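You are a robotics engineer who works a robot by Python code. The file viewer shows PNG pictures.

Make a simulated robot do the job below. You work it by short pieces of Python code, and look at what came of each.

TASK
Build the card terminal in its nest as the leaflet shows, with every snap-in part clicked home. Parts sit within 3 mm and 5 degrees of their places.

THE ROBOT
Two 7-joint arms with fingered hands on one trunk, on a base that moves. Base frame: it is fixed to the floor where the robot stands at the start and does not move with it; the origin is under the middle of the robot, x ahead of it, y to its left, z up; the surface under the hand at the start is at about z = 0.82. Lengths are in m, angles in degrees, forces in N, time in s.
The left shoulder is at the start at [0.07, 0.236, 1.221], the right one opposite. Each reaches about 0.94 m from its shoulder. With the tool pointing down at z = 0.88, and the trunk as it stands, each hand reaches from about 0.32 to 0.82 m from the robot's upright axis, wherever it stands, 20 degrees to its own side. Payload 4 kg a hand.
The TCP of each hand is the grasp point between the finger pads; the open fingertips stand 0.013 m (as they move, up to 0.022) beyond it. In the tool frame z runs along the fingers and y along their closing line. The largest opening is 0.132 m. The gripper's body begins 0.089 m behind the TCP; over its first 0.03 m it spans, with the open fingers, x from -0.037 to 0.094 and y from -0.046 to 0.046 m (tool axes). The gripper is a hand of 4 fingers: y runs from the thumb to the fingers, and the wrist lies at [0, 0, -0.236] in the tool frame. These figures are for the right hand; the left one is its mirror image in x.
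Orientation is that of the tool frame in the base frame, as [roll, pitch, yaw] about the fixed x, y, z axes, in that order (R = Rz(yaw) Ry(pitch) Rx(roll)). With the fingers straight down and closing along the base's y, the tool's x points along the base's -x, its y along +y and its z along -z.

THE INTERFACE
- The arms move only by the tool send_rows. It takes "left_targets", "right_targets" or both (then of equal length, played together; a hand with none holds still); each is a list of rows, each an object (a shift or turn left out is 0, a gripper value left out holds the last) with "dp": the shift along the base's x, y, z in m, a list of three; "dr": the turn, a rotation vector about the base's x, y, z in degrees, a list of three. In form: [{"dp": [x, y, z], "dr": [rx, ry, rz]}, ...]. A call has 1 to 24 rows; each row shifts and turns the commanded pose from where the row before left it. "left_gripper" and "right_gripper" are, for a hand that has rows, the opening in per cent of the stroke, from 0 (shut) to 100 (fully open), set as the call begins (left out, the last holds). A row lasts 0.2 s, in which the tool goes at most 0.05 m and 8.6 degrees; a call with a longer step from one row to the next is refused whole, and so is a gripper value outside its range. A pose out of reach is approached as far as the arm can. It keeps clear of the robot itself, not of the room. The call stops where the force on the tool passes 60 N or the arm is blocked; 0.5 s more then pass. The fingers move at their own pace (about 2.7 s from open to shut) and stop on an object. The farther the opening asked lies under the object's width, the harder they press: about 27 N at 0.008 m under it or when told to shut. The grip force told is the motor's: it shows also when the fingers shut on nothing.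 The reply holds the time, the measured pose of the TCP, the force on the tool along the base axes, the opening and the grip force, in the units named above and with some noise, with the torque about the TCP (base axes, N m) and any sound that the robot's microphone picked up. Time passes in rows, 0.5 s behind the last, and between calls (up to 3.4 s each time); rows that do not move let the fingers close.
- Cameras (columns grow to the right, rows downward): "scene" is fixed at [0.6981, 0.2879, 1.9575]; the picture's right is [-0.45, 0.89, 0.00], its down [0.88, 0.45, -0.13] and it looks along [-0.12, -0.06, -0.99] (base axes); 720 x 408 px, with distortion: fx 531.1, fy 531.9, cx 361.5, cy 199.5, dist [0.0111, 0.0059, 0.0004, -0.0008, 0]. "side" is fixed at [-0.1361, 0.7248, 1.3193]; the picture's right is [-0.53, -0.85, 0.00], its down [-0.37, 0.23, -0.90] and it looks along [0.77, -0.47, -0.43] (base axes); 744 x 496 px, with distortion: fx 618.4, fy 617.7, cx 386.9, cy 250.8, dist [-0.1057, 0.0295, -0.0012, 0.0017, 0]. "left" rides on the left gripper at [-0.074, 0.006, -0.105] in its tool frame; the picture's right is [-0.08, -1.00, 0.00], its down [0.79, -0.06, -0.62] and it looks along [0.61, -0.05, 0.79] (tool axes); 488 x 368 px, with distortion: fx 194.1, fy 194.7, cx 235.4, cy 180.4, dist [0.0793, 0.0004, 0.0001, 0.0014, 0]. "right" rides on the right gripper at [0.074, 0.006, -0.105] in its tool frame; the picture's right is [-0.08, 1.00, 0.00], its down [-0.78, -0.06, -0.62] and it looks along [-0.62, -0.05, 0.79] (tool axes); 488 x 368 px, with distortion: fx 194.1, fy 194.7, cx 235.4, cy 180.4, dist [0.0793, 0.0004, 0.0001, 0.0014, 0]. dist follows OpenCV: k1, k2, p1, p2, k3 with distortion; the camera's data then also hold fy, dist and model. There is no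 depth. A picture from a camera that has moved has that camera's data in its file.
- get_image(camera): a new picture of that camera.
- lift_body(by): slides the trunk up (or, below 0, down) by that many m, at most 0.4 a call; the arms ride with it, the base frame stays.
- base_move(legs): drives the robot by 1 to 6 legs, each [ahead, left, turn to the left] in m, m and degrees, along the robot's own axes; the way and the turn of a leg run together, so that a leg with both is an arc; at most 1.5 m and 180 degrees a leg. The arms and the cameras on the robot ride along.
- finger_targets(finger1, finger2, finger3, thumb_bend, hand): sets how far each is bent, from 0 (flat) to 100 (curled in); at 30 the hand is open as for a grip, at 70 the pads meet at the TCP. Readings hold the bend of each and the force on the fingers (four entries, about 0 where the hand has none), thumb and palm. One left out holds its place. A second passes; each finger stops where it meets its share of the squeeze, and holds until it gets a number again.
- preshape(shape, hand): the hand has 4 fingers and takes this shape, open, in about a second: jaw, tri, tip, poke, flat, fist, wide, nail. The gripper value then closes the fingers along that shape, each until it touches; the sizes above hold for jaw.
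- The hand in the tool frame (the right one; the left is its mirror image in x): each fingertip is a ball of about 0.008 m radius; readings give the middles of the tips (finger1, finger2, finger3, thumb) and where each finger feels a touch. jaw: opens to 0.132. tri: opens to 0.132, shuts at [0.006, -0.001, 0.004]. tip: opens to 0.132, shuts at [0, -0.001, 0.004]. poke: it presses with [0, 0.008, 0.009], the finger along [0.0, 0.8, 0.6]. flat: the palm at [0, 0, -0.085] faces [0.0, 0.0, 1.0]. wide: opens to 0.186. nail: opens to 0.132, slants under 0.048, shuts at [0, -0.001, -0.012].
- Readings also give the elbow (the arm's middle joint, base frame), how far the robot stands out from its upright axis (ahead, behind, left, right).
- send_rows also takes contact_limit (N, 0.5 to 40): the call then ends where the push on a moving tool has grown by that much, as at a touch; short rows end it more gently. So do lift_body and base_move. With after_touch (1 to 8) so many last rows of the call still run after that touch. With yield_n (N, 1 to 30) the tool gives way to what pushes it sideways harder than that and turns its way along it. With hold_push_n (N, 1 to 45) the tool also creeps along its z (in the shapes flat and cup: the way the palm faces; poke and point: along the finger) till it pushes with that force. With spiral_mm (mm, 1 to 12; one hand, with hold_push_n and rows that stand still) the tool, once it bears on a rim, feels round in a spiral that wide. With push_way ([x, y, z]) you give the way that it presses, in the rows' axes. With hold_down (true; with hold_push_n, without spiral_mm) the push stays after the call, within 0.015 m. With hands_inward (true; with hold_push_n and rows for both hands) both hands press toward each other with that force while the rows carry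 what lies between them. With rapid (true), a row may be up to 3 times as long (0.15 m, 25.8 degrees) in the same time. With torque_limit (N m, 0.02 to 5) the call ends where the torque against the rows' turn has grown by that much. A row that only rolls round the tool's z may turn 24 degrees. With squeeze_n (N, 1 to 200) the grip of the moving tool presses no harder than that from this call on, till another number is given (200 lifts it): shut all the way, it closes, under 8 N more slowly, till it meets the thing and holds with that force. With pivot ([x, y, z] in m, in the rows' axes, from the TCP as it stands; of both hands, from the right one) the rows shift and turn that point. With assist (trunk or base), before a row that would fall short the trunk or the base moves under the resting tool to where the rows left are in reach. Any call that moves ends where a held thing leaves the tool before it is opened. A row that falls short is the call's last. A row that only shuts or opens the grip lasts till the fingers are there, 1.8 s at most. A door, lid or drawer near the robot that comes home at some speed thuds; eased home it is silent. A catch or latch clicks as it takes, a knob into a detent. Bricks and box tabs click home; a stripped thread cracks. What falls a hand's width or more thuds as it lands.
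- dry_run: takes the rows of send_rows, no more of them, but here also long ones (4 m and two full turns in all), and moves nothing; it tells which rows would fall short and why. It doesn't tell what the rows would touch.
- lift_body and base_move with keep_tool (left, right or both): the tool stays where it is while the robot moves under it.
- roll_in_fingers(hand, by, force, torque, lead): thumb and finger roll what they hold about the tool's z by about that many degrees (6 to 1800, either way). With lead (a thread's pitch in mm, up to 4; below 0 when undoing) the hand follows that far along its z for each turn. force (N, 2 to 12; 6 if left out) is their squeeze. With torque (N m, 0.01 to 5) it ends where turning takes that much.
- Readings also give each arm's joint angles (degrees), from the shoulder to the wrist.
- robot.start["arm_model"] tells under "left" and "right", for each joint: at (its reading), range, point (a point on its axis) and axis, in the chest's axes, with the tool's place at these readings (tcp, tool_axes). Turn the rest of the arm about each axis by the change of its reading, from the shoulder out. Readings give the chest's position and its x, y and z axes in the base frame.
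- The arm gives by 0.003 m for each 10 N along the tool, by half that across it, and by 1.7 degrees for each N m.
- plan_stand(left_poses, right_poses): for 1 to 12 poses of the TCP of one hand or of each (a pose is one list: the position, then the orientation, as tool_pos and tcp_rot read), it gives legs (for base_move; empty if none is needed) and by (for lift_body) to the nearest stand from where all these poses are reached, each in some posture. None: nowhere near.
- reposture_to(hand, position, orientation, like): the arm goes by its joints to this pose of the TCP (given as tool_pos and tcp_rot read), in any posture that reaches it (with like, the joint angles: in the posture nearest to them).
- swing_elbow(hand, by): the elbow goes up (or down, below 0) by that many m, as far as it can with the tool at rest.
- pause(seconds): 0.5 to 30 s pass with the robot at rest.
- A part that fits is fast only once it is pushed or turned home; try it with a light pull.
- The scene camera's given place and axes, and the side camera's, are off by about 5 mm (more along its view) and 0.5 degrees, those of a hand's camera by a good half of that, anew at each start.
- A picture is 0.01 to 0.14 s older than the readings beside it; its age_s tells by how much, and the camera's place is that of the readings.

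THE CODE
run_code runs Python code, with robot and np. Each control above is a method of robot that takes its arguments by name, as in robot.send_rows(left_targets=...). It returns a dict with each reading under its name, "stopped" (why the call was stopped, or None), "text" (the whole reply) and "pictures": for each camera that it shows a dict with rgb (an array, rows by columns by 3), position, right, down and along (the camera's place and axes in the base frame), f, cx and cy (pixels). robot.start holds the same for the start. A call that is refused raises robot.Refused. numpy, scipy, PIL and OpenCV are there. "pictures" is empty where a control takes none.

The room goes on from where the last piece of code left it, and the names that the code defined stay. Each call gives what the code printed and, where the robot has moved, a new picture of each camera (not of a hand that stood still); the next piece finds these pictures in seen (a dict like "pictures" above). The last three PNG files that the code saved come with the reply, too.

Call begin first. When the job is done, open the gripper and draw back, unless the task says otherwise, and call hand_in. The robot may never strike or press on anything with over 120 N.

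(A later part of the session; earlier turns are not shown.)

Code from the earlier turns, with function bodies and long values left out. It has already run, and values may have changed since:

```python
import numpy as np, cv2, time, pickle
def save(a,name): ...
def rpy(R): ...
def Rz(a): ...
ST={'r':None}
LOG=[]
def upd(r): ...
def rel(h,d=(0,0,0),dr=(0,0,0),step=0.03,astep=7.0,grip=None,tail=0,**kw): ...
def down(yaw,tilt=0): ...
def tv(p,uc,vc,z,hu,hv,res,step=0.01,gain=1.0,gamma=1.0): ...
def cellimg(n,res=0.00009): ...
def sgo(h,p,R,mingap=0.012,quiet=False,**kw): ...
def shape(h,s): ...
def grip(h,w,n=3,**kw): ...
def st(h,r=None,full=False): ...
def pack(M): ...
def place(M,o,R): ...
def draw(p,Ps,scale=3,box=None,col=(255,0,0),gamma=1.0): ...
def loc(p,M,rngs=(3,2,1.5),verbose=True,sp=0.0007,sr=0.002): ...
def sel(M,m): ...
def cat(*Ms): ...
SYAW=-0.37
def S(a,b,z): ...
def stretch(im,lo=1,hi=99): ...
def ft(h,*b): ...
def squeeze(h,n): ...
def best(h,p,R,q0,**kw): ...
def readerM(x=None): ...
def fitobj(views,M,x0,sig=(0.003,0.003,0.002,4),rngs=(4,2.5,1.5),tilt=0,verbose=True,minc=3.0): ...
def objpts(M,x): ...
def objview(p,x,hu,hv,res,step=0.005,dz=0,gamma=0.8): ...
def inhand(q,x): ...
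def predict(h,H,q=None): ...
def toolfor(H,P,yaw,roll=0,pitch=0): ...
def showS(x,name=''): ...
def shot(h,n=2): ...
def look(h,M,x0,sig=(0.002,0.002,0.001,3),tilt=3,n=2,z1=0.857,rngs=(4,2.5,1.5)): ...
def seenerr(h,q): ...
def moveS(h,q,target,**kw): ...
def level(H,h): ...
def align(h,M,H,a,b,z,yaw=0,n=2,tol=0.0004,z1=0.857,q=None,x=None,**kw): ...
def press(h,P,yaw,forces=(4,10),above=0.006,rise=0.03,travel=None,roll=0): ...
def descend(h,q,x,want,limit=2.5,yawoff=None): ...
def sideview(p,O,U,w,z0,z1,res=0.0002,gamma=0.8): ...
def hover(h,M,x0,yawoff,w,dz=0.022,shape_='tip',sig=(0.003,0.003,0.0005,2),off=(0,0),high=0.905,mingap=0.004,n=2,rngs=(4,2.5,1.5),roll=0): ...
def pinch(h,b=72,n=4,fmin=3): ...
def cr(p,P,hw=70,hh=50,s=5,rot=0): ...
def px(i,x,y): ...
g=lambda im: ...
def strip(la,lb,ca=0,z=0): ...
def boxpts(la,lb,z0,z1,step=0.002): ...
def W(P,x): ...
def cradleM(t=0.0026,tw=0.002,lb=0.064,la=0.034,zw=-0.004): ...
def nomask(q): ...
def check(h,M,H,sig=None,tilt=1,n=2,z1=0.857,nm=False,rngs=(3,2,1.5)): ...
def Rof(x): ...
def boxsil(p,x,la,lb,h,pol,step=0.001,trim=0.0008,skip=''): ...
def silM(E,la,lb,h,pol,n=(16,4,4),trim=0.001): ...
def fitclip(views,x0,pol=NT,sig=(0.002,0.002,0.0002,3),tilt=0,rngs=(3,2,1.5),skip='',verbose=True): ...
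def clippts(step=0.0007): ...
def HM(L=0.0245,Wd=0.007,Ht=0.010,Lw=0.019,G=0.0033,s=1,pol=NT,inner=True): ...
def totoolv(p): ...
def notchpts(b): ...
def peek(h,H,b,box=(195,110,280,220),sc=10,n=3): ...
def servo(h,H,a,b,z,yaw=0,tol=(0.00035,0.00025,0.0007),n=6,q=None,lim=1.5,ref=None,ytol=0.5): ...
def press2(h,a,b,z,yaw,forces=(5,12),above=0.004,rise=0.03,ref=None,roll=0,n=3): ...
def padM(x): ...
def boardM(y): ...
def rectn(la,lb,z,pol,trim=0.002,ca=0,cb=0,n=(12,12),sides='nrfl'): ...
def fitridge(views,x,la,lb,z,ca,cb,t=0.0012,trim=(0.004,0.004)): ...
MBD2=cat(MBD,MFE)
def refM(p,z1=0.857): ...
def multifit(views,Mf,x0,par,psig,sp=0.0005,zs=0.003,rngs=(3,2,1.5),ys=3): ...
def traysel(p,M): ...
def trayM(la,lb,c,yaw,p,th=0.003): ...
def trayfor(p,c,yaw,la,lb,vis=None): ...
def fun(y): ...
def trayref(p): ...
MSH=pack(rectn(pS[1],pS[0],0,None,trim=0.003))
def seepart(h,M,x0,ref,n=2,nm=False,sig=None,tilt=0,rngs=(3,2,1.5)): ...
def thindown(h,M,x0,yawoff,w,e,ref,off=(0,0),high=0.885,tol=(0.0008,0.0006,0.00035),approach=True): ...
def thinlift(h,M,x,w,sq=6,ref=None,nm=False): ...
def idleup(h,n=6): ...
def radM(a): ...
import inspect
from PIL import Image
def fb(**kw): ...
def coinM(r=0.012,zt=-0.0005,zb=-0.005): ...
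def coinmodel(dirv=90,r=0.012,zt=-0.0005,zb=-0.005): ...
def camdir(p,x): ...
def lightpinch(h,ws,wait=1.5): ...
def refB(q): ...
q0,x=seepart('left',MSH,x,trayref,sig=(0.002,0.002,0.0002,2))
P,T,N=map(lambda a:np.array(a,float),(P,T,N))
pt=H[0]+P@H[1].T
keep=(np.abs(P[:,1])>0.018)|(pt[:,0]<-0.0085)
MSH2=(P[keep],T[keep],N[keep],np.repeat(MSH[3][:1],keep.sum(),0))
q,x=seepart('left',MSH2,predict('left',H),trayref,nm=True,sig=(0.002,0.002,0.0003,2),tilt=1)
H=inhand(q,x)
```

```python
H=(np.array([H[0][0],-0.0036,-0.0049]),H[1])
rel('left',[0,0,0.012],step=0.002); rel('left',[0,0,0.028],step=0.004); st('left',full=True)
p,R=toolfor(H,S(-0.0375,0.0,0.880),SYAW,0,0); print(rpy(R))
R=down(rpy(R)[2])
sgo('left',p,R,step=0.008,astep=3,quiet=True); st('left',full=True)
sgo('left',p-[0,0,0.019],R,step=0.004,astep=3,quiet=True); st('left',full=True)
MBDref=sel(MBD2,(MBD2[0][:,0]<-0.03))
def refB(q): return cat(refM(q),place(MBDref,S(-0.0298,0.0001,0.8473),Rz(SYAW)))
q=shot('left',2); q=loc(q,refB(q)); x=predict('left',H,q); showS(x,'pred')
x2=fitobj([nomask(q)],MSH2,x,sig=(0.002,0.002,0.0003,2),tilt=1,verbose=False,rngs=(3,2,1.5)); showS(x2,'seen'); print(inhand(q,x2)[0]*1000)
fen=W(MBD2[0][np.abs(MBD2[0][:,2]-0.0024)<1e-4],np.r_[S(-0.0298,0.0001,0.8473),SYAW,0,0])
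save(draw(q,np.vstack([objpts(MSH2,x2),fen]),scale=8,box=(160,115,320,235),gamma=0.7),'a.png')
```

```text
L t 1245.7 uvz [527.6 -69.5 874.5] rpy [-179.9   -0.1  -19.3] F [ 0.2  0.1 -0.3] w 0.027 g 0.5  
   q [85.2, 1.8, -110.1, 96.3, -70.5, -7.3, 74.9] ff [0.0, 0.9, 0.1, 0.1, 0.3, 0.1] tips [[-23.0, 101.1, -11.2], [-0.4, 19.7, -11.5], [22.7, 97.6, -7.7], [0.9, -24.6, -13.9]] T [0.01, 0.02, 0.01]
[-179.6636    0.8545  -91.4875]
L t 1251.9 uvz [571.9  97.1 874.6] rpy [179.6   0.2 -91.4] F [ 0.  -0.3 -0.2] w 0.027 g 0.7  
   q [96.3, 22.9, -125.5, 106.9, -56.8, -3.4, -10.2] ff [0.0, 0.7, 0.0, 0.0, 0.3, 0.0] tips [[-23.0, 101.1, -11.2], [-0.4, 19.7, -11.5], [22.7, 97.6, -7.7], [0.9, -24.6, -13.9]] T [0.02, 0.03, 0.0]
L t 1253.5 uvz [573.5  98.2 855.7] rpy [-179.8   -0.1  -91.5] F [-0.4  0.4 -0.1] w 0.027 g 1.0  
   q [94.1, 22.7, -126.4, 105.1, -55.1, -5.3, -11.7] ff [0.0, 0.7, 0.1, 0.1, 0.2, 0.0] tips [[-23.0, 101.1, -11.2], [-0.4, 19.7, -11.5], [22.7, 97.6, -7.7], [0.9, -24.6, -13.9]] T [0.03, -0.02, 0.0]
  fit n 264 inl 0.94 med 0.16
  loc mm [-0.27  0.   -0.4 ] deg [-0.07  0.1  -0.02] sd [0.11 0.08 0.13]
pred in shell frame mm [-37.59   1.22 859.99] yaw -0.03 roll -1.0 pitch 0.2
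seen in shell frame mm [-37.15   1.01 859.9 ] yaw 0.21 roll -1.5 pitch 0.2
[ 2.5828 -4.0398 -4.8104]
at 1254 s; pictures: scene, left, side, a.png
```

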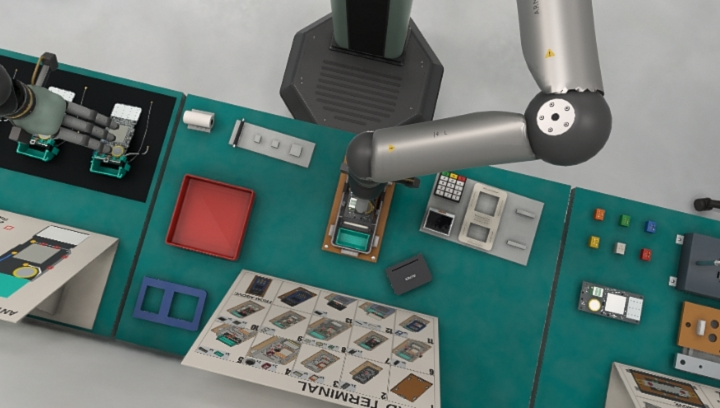

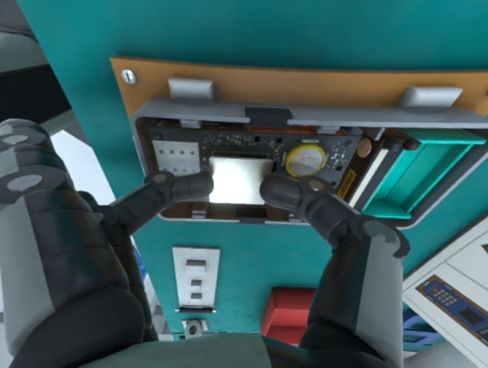

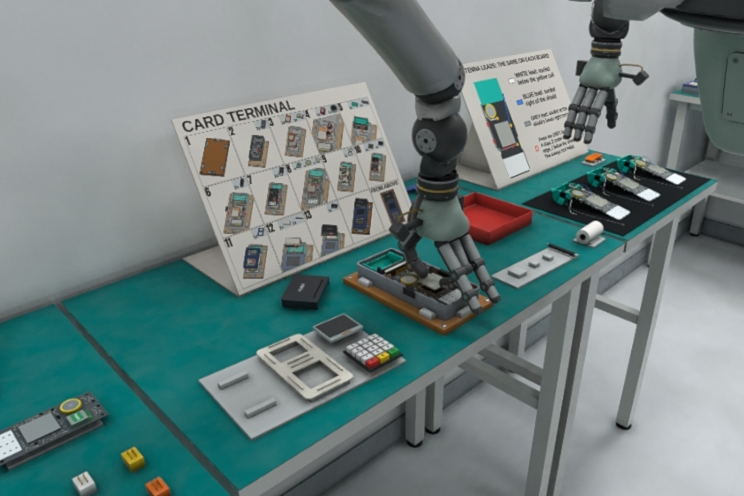

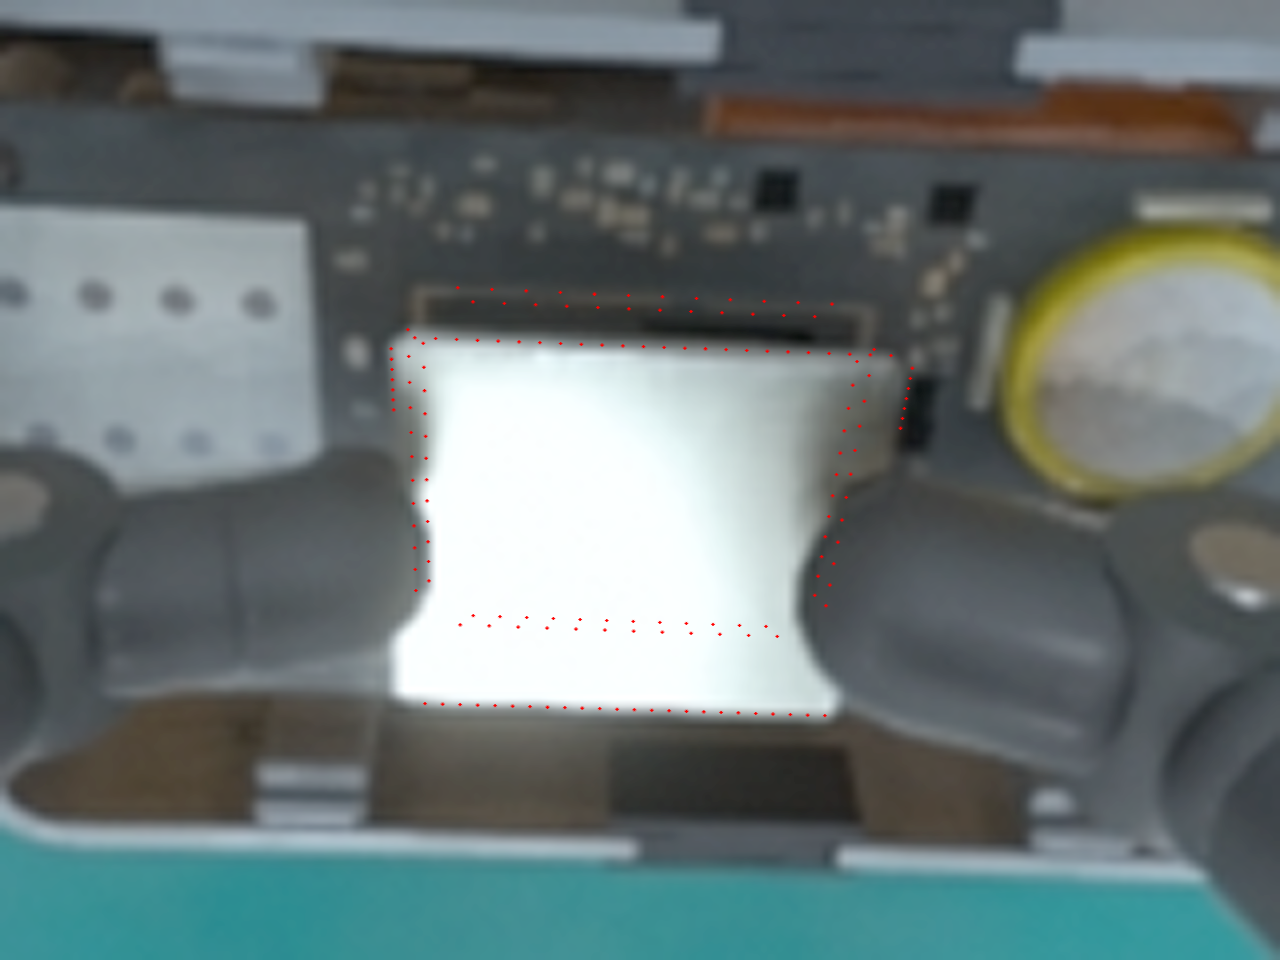

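```python
H=(np.array([0.0025,-0.0038,-0.0049]),H[1])
q,x=servo('left',H,-0.0375,0.0001,0.8545,ref=refB,lim=1.2)
r=rel('left',S(-0.0375,0.0001,0.8503)-x[:3],step=0.0006,contact_limit=1.2,tail=1); st('left',full=True); print(r.get('left_touch'))
q=shot('left',2); q=loc(q,refB(q),verbose=False); x=predict('left',H,q); showS(x,'pred')
x2=fitobj([nomask(q)],MSH2,x,sig=(0.002,0.002,0.0003,2),tilt=1,verbose=False,rngs=(3,2,1.5)); showS(x2,'seen'); print(inhand(q,x2)[0]*1000)
save(draw(q,np.vstack([objpts(MSH2,x2),fen]),scale=8,box=(160,115,320,235),gamma=0.7),'a.png')
```

```text
err mm [0.11 0.99 5.49] dyaw 0.03 read-seen [ 0.4 -0.8  0.6]
  err mm [-0.25 -0.47  0.54] dyaw 0.02 read-seen [-0.9 -1.6  1. ]
  err mm [0.4  0.71 0.1 ] dyaw 0.07 read-seen [-1.1 -1.4 -0.5]
  err mm [-0.39 -0.27 -0.01] dyaw 0.03 read-seen [-0.2 -0.4  0.3]
  err mm [-0.39 -0.17  0.01] dyaw 0.03 read-seen [-0.2 -0.4  0.3]
  err mm [ 0.35 -0.1   0.3 ] dyaw 0.04 read-seen [-0.8 -2.2  0.8]
  err mm [-0.43  0.89 -0.1 ] dyaw 0.04 read-seen [ 0.  -1.4  0.7]
L t 1259.7 uvz [574.3  96.9 845.3] rpy [-179.8   -0.1  -91.5] F [-0.4 -0.5  1.2] w 0.0266 g 0.4 STOP: stopped in row 8 (left hand): the force on the tool changed by as much as was asked; the comman ['heard: snap']
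   q [90.1, 23.7, -122.7, 103.1, -57.8, -7.3, -14.0] ff [0.1, 3.2, 0.1, 0.1, 3.0, 0.0] tips [[-23.0, 101.1, -11.2], [0.3, 20.0, -11.7], [22.7, 97.6, -7.7], [0.9, -24.6, -13.9]] T [0.02, -0.01, 0.02]
[None, [-0.0002, 0.0148, -0.0038], None, [0.0022, -0.0216, -0.0039]]
pred in shell frame mm [-36.54  -0.51 850.15] yaw -0.01 roll -1.1 pitch 0.2
seen in shell frame mm [-36.56  -0.75 850.07] yaw -0.84 roll 0.3 pitch -0.0
[ 2.7388 -3.7849 -4.8134]
at 1260 s; pictures: scene, left, side, a.png
```

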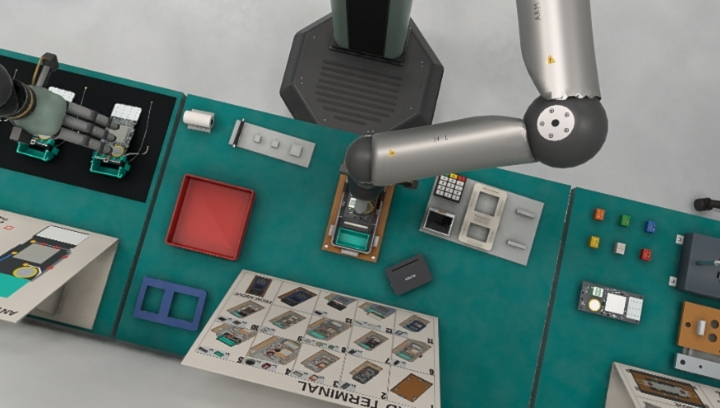

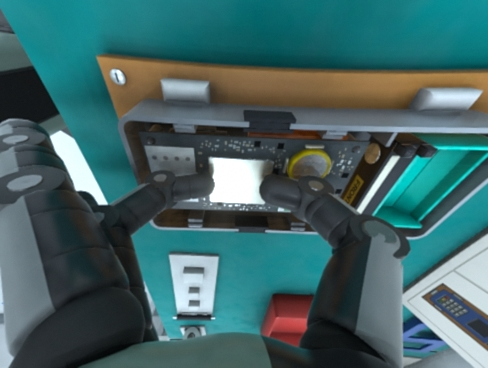

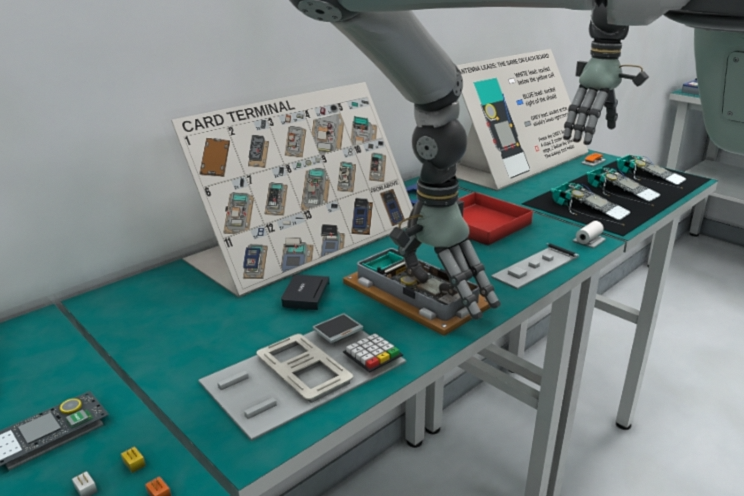

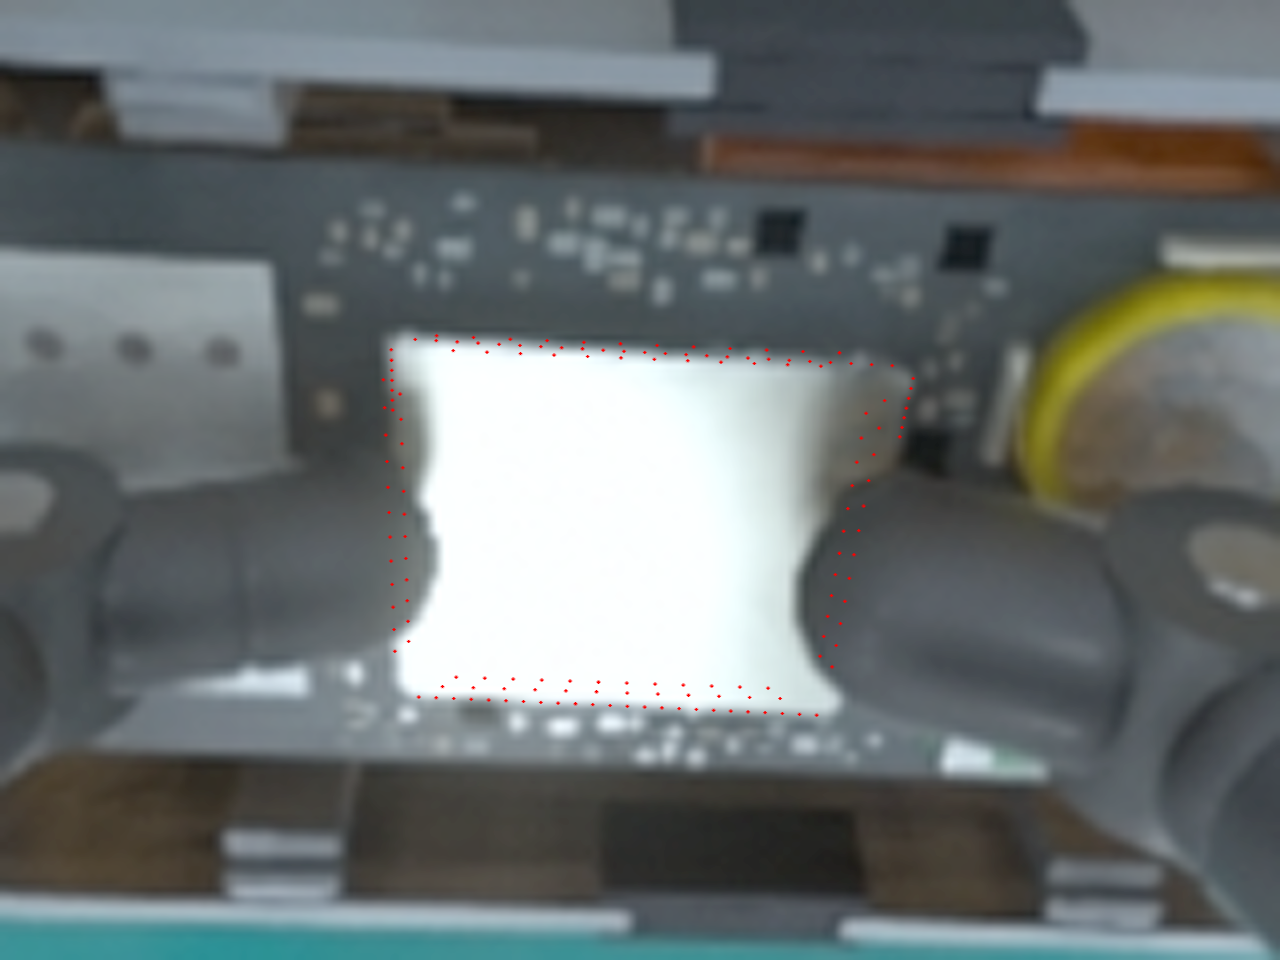

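```python
grip('left',0.040,n=5); st('left',full=True); squeeze('left',200)
rel('left',[0,0,0.012],step=0.002); st('left')
q=shot('left',2); q=loc(q,refB(q),verbose=False)
x=fitobj([q],MSH,np.r_[S(-0.037,-0.0003,0.8501),SYAW],sig=(0.002,0.002,0.0002,2),tilt=1); showS(x,'shield')
save(draw(q,np.vstack([objpts(MSH,x),fen]),scale=8,box=(160,105,320,225),gamma=0.7),'a.png')
rel('left',[0,0,0.04],step=0.01)
save(cellimg(9),'b.png'); save(cellimg(10),'c.png')
```

```text
L t 1261.8 uvz [573.3  95.9 845.1] rpy [-179.5   -0.2  -91.6] F [-1.4 -2.   2.5] w 0.0399 g 0.1  
   q [90.1, 23.7, -122.7, 103.3, -57.7, -7.6, -13.9] ff [0.1, 0.0, 0.0, 0.0, 2.7, 0.1] tips [[-23.3, 101.5, -11.6], [-0.4, 28.1, -11.4], [22.7, 97.6, -7.7], [0.6, -29.7, -11.8]] T [0.05, -0.06, -0.02]
L t 1264.0 uvz [571.8  96.1 856.4] rpy [-179.8   -0.1  -91.5] F [0.  0.6 1. ] w 0.0401 g 0.3  
  fit n 47 inl 1.00 med 0.18
  obj mm [576.9   96.18 850.03] yaw,roll,pitch [-1.   -0.06  0.16] sd [0.13 0.18 0.19] [0.57 0.53 0.82]
shield in shell frame mm [-37.3    0.84 850.03] yaw -0.63 roll -0.1 pitch 0.2
at 1265 s; pictures: scene, left, side, a.png, b.png, c.png
```

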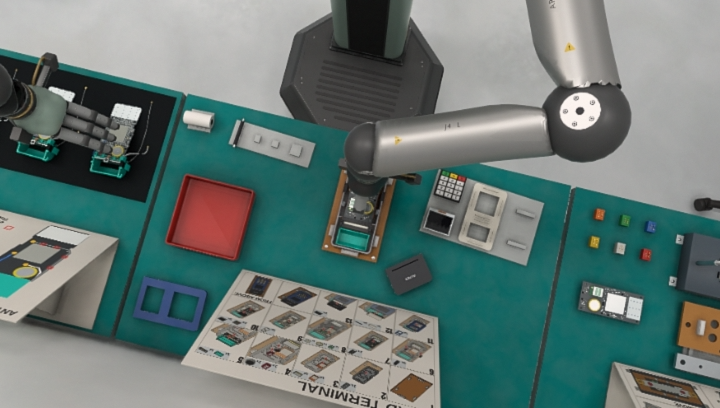

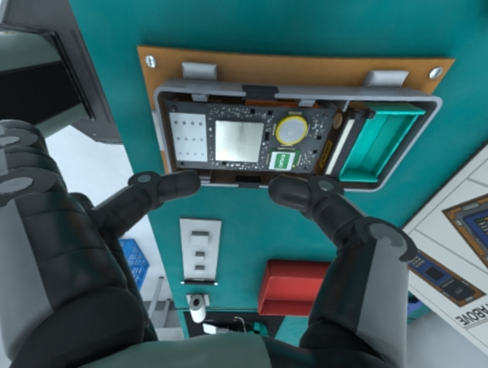

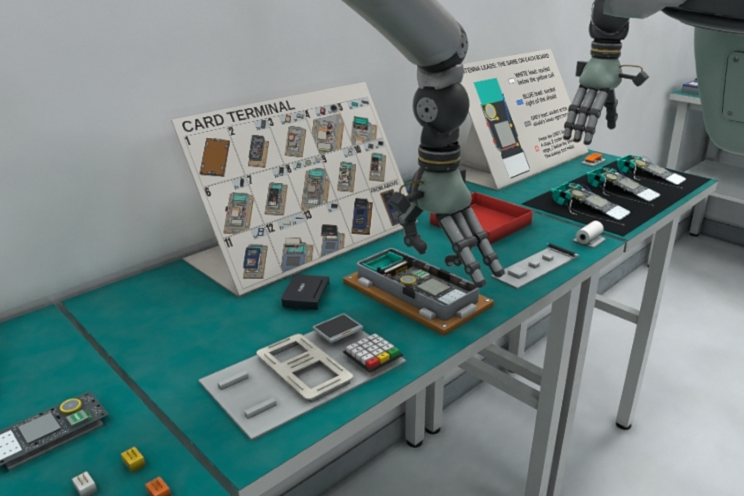

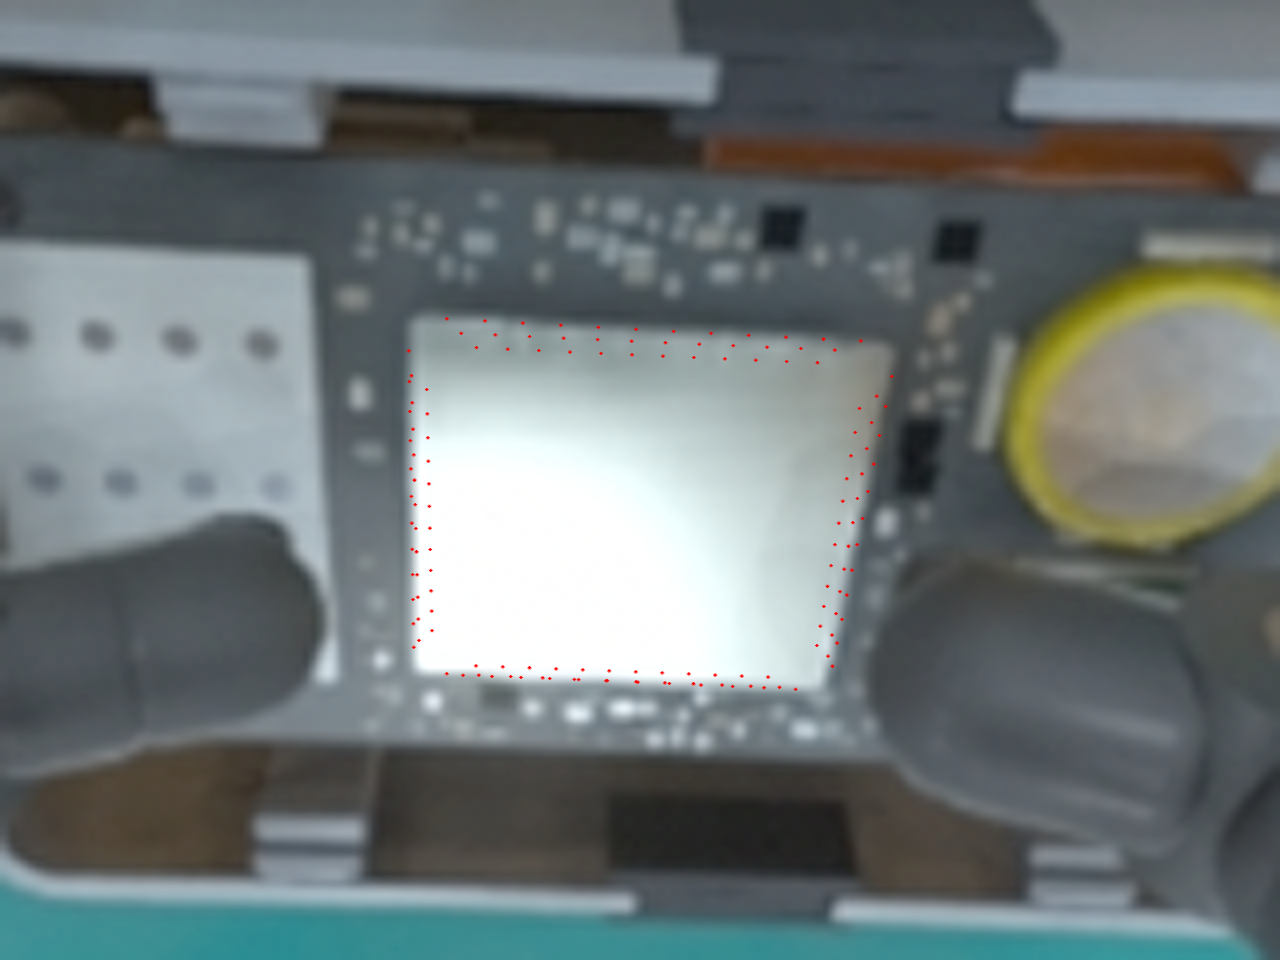

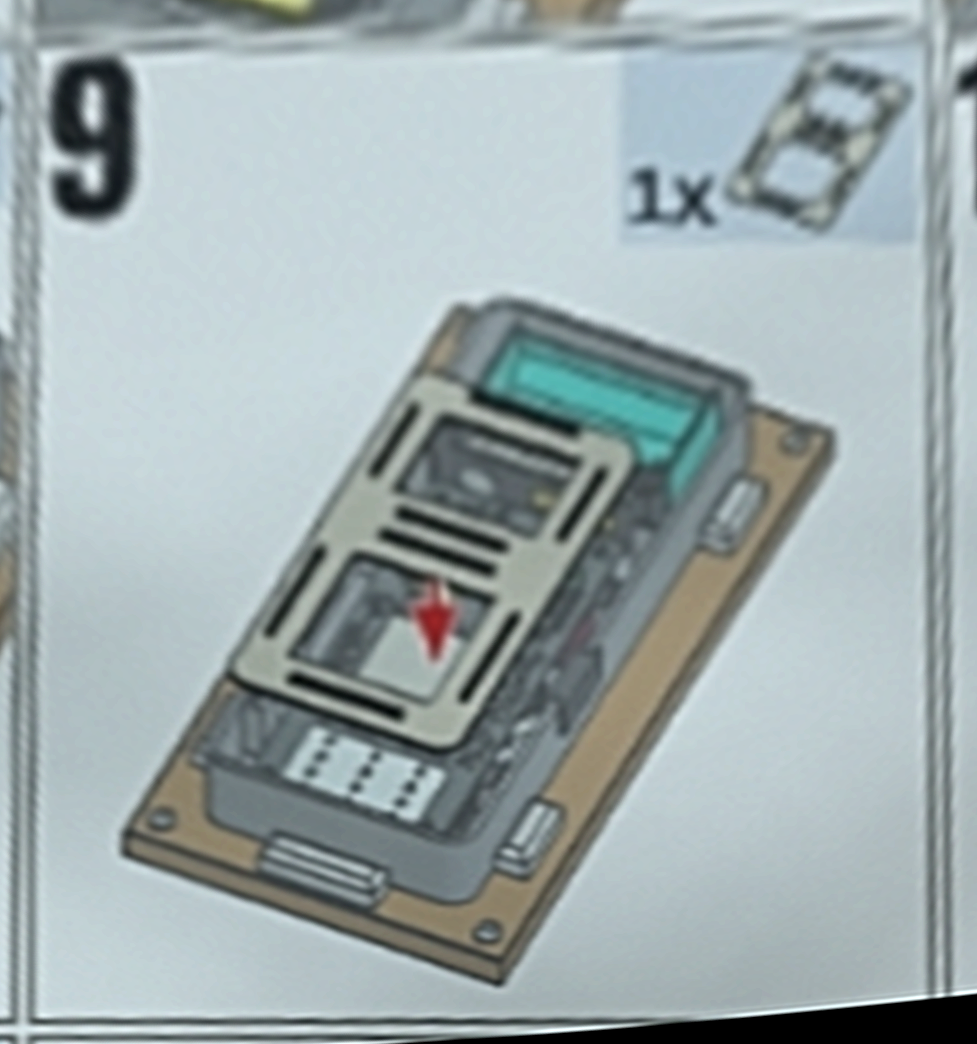

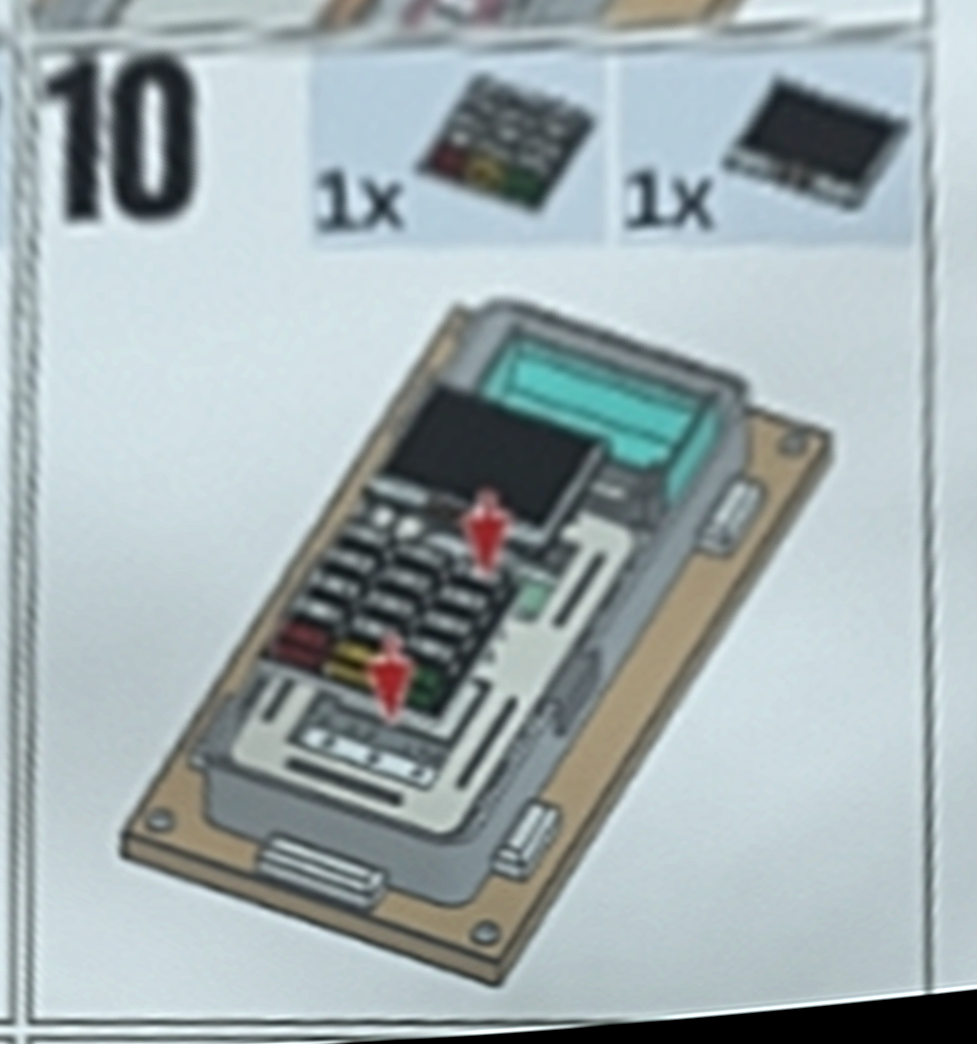

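```python
qa=q
shape('left','poke'); upd(robot.pause(seconds=1.5))
hd=press2('left',-0.0375,0.0,0.8502,-90,forces=(7,),ref=refB,rise=0.02)
q=shot('left',2); q=loc(q,refB(q),verbose=False)
x=fitobj([q],MSH,np.r_[S(-0.037,0.0003,0.8501),SYAW],sig=(0.002,0.002,0.0002,2),tilt=1); showS(x,'shield')
rel('left',[0,0,0.03]); shape('left','jaw')
sgo('left',S(-0.0,0,0.895),down(0),astep=8)
q=shot('left',2); q=loc(q,refM(q),verbose=False)
x=fitobj([q],MSH,np.r_[S(-0.037,0.0003,0.8501),SYAW],sig=(0.002,0.002,0.0002,2),tilt=1); showS(x,'shield')
x2=fitobj([q,qa],MSH,np.r_[S(-0.037,0.0003,0.8501),SYAW],sig=(0.002,0.002,0.002,2),tilt=1); showS(x2,'shield both')
save(draw(q,objpts(MSH,x),scale=5,box=(120,60,360,260),gamma=0.7),'a.png')
```

```text
over, err [0.3 0.  0.1]
L t 1272.6 uvz [578.7  93.3 863.5] rpy [180.   0. -90.] F [-1.1  0.8  3. ] w 0.0 g 0.1 STOP: stopped in row 10 (left hand): the force on the tool changed by as much as was asked; the comma 
   thumb low point (seen) [-36.   -0.9 849.5] touch [None, None, None, [-0.0001, 0.0043, 0.0136]] heard []
  fit n 29 inl 1.00 med 0.13
  obj mm [576.77  96.14 850.07] yaw,roll,pitch [-1.16 -0.07  0.13] sd [0.16 0.22 0.2 ] [0.71 0.99 0.95]
shield in shell frame mm [-37.43   0.79 850.07] yaw -0.79 roll -0.1 pitch 0.1
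L t 1277.9 uvz [614.8  95.9 898.2] rpy [180.    0.2   0.1] F [ 0.1 -0.1  0. ] w 0.1317 g 0.0  
  fit n 48 inl 1.00 med 0.11
  obj mm [577.05  95.69 850.06] yaw,roll,pitch [-1.17 -0.06  0.54] sd [0.11 0.11 0.19] [0.43 0.95 0.78]
shield in shell frame mm [-37.15   0.35 850.06] yaw -0.80 roll -0.1 pitch 0.5
  fit n 95 inl 1.00 med 0.18
  obj mm [577.05  95.77 849.47] yaw,roll,pitch [-1.17 -0.39  0.42] sd [0.09 0.1  0.21] [0.35 0.51 0.65]
shield both in shell frame mm [-37.15   0.43 849.47] yaw -0.80 roll -0.4 pitch 0.4
at 1278 s; pictures: scene, left, side, a.png
```

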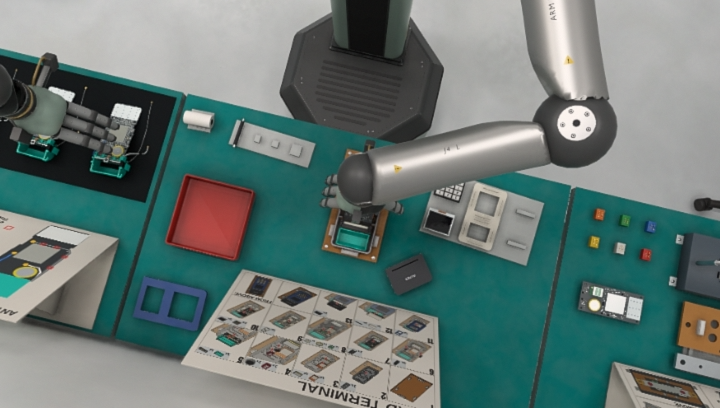

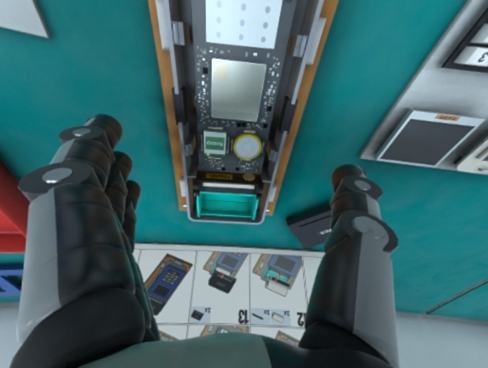

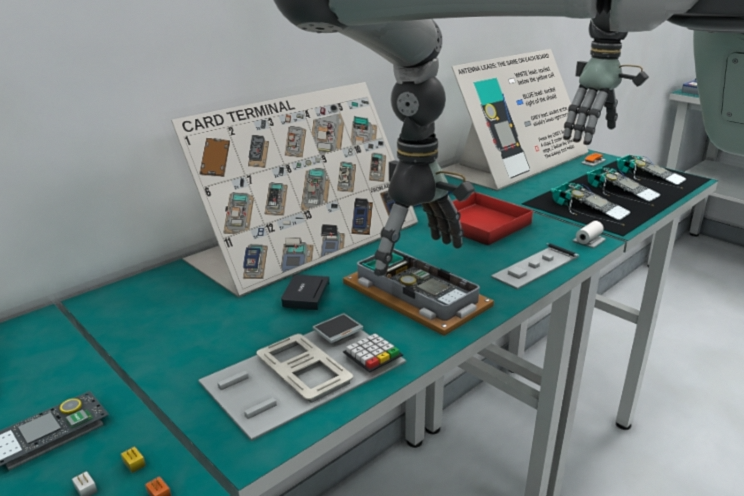

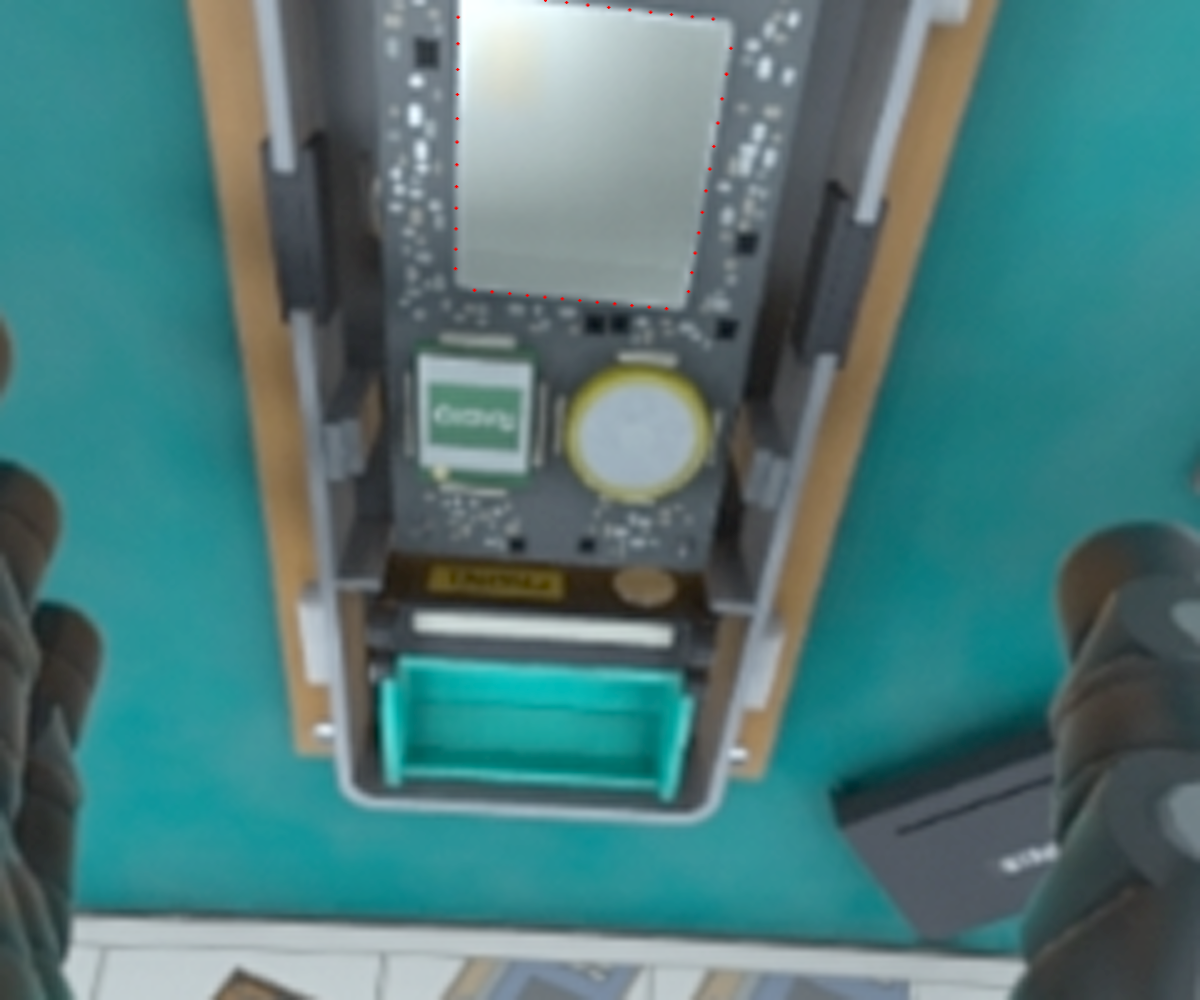

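```python
save(cellimg(6),'a.png'); save(cellimg(7),'b.png')
s=robot.get_image(camera='side')['pictures']['side']['rgb']
Image.fromarray(s[235:345,335:505]).resize((1360,880),Image.LANCZOS).save('c.png')
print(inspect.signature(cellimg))
```

```text
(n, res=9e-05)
at 1278 s; pictures: a.png, b.png, c.png
```

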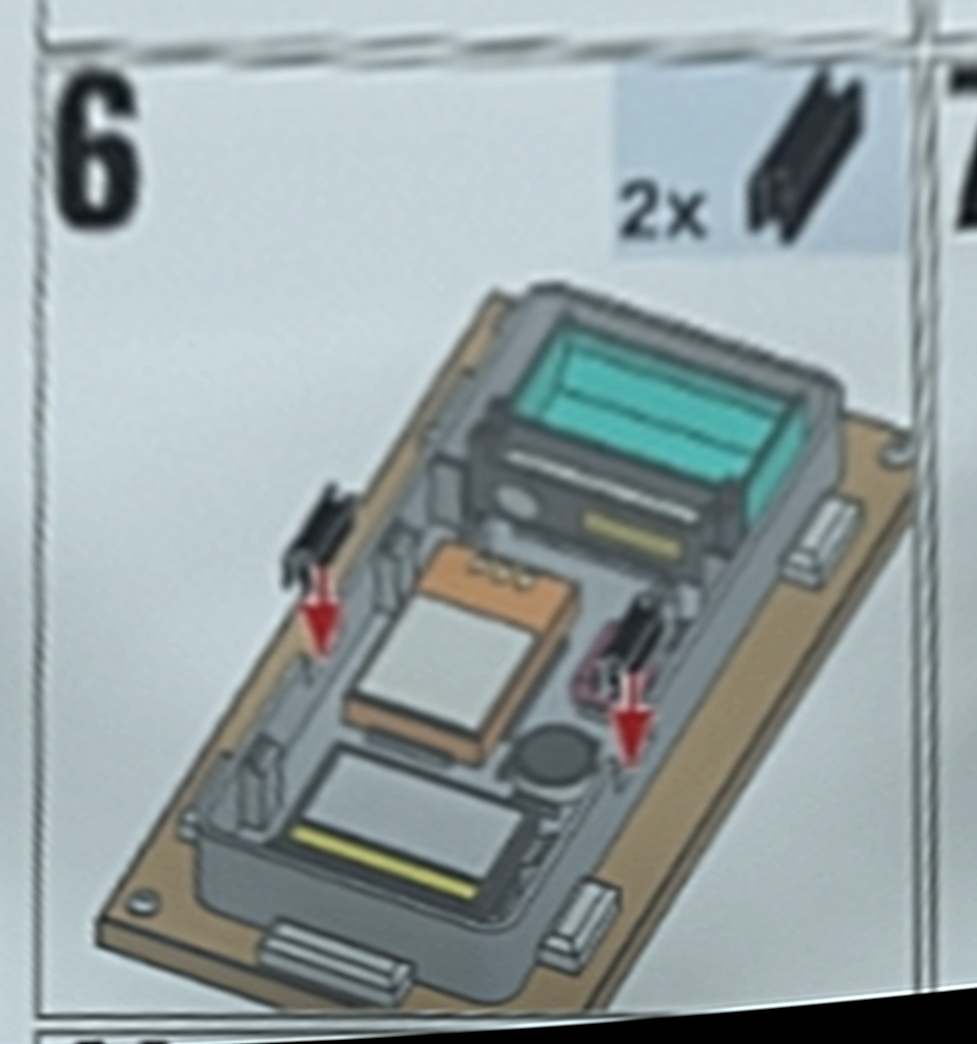

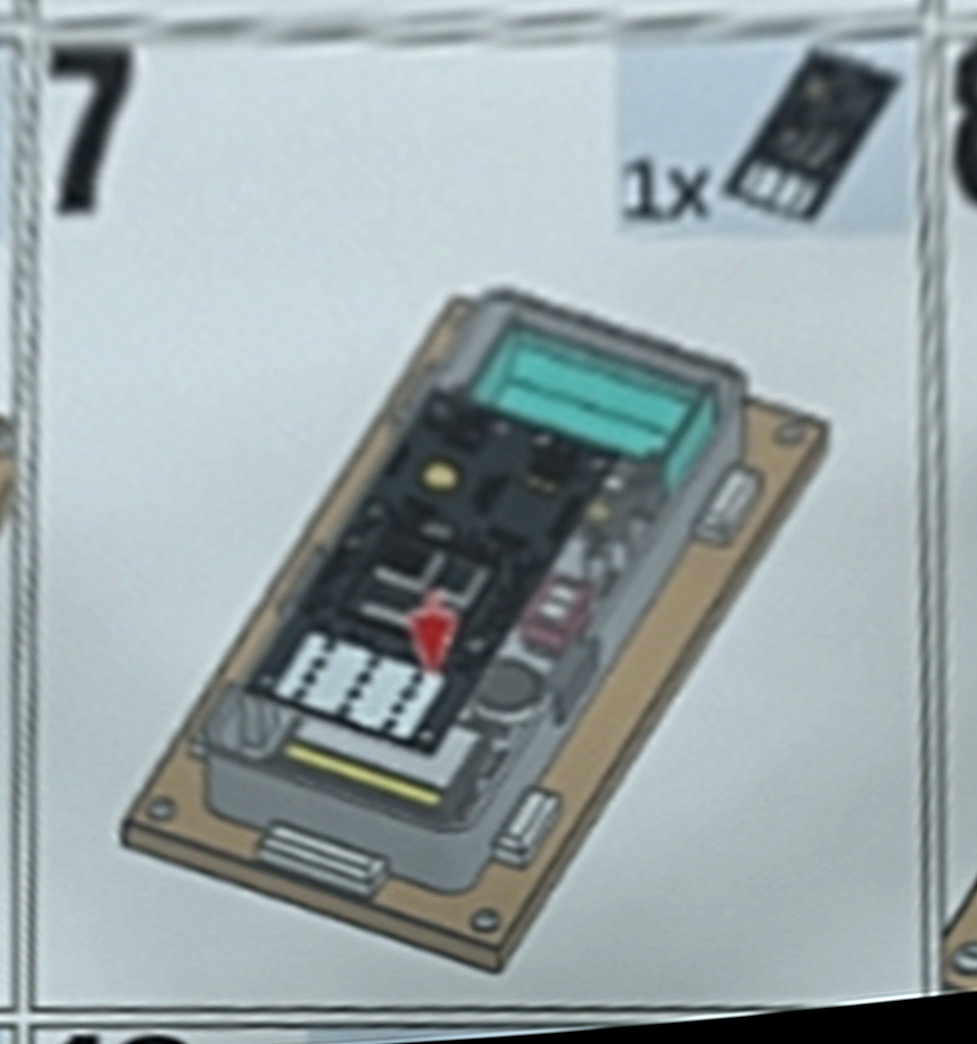

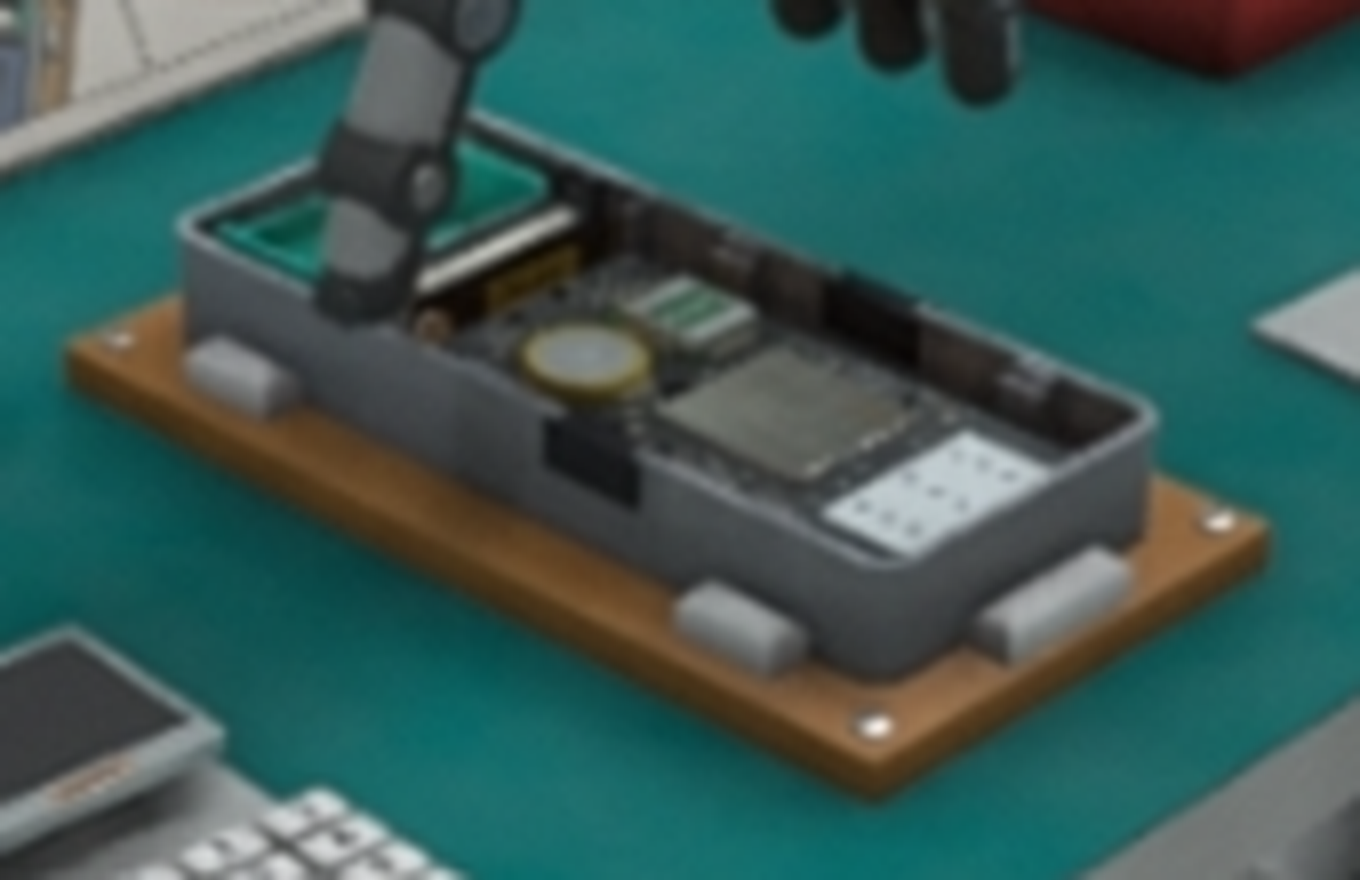

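```python
print(type(LOG),len(LOG),type(LOG[0]))
for e in LOG:
    t=e if isinstance(e,str) else (e['text'] if isinstance(e,dict) else str(e))
    if 'heard' in t:
        L=t.split('\n')
        print([l for l in L if l.startswith(('time','heard','left_tool_pos','right_tool_pos'))] if len(L)>3 else t[:200])
```

```text
<class 'list'> 245 <class 'tuple'>
(320.4, 'right', "stopped in row 5 (right hand): the force on the tool changed by as much as was asked; the commanded pose now lies on the row's line, as far along as the tool got", ['heard: snap'])
(371.9, 'right', "stopped in row 12 (right hand): the force on the tool changed by as much as was asked; the commanded pose now lies on the row's line, as far along as the tool got", ['heard: snap'])
(441.3, 'right', "stopped in row 9 (right hand): the force on the tool changed by as much as was asked; the commanded pose now lies on the row's line, as far along as the tool got", ['heard: snap'])
(541.3, 'right', "stopped in row 9 (right hand): the force on the tool changed by as much as was asked; the commanded pose now lies on the row's line, as far along as the tool got", ['heard: snap'])
(651.3, 'right', "stopped in row 9 (right hand): the force on the tool changed by as much as was asked; the commanded pose now lies on the row's line, as far along as the tool got", ['heard: snap'])
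(698.6, 'left', "stopped in row 8 (left hand): the force on the tool changed by as much as was asked; the commanded pose now lies on the row's line, as far along as the tool got", ['heard: snap'])
(1153.8, 'left', "stopped in row 10 (left hand): the force on the tool changed by as much as was asked; the commanded pose now lies on the row's line, as far along as the tool got", ['heard: snap'])
(1195.6, 'left', "stopped in row 10 (left hand): the force on the tool changed by as much as was asked; the commanded pose now lies on the row's line, as far along as the tool got", ['heard: snap'])
(1259.7, 'left', "stopped in row 8 (left hand): the force on the tool changed by as much as was asked; the commanded pose now lies on the row's line, as far along as the tool got", ['heard: snap'])
at 1278 s; pictures: none, as the robot has not moved
```

```python
FV=[]
for (u,v,z,yaw) in [(0.575,0.300,0.905,-90),(0.575,0.255,0.885,-90),(0.575,0.335,0.870,-90),(0.575,0.205,0.885,-90),(0.585,0.352,0.890,0),(0.640,0.352,0.890,0),(0.640,0.268,0.890,0),(0.560,0.268,0.890,0)]:
    sgo('left',[u,v,max(z,0.895)],down(yaw),astep=8,quiet=True)
    if z<0.895: sgo('left',[u,v,z],down(yaw),quiet=True)
    FV.append(shot('left',3))
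save(np.vstack([np.hstack([p['rgb'] for p in FV[:4]]),np.hstack([p['rgb'] for p in FV[4:]])]),'a.png')
save(tv(FV[0],0.577,0.352,0.834,0.080,0.055,0.00016,step=0.01),'b.png')
```

```text
at 1296 s; pictures: scene, left, side, a.png, b.png
```

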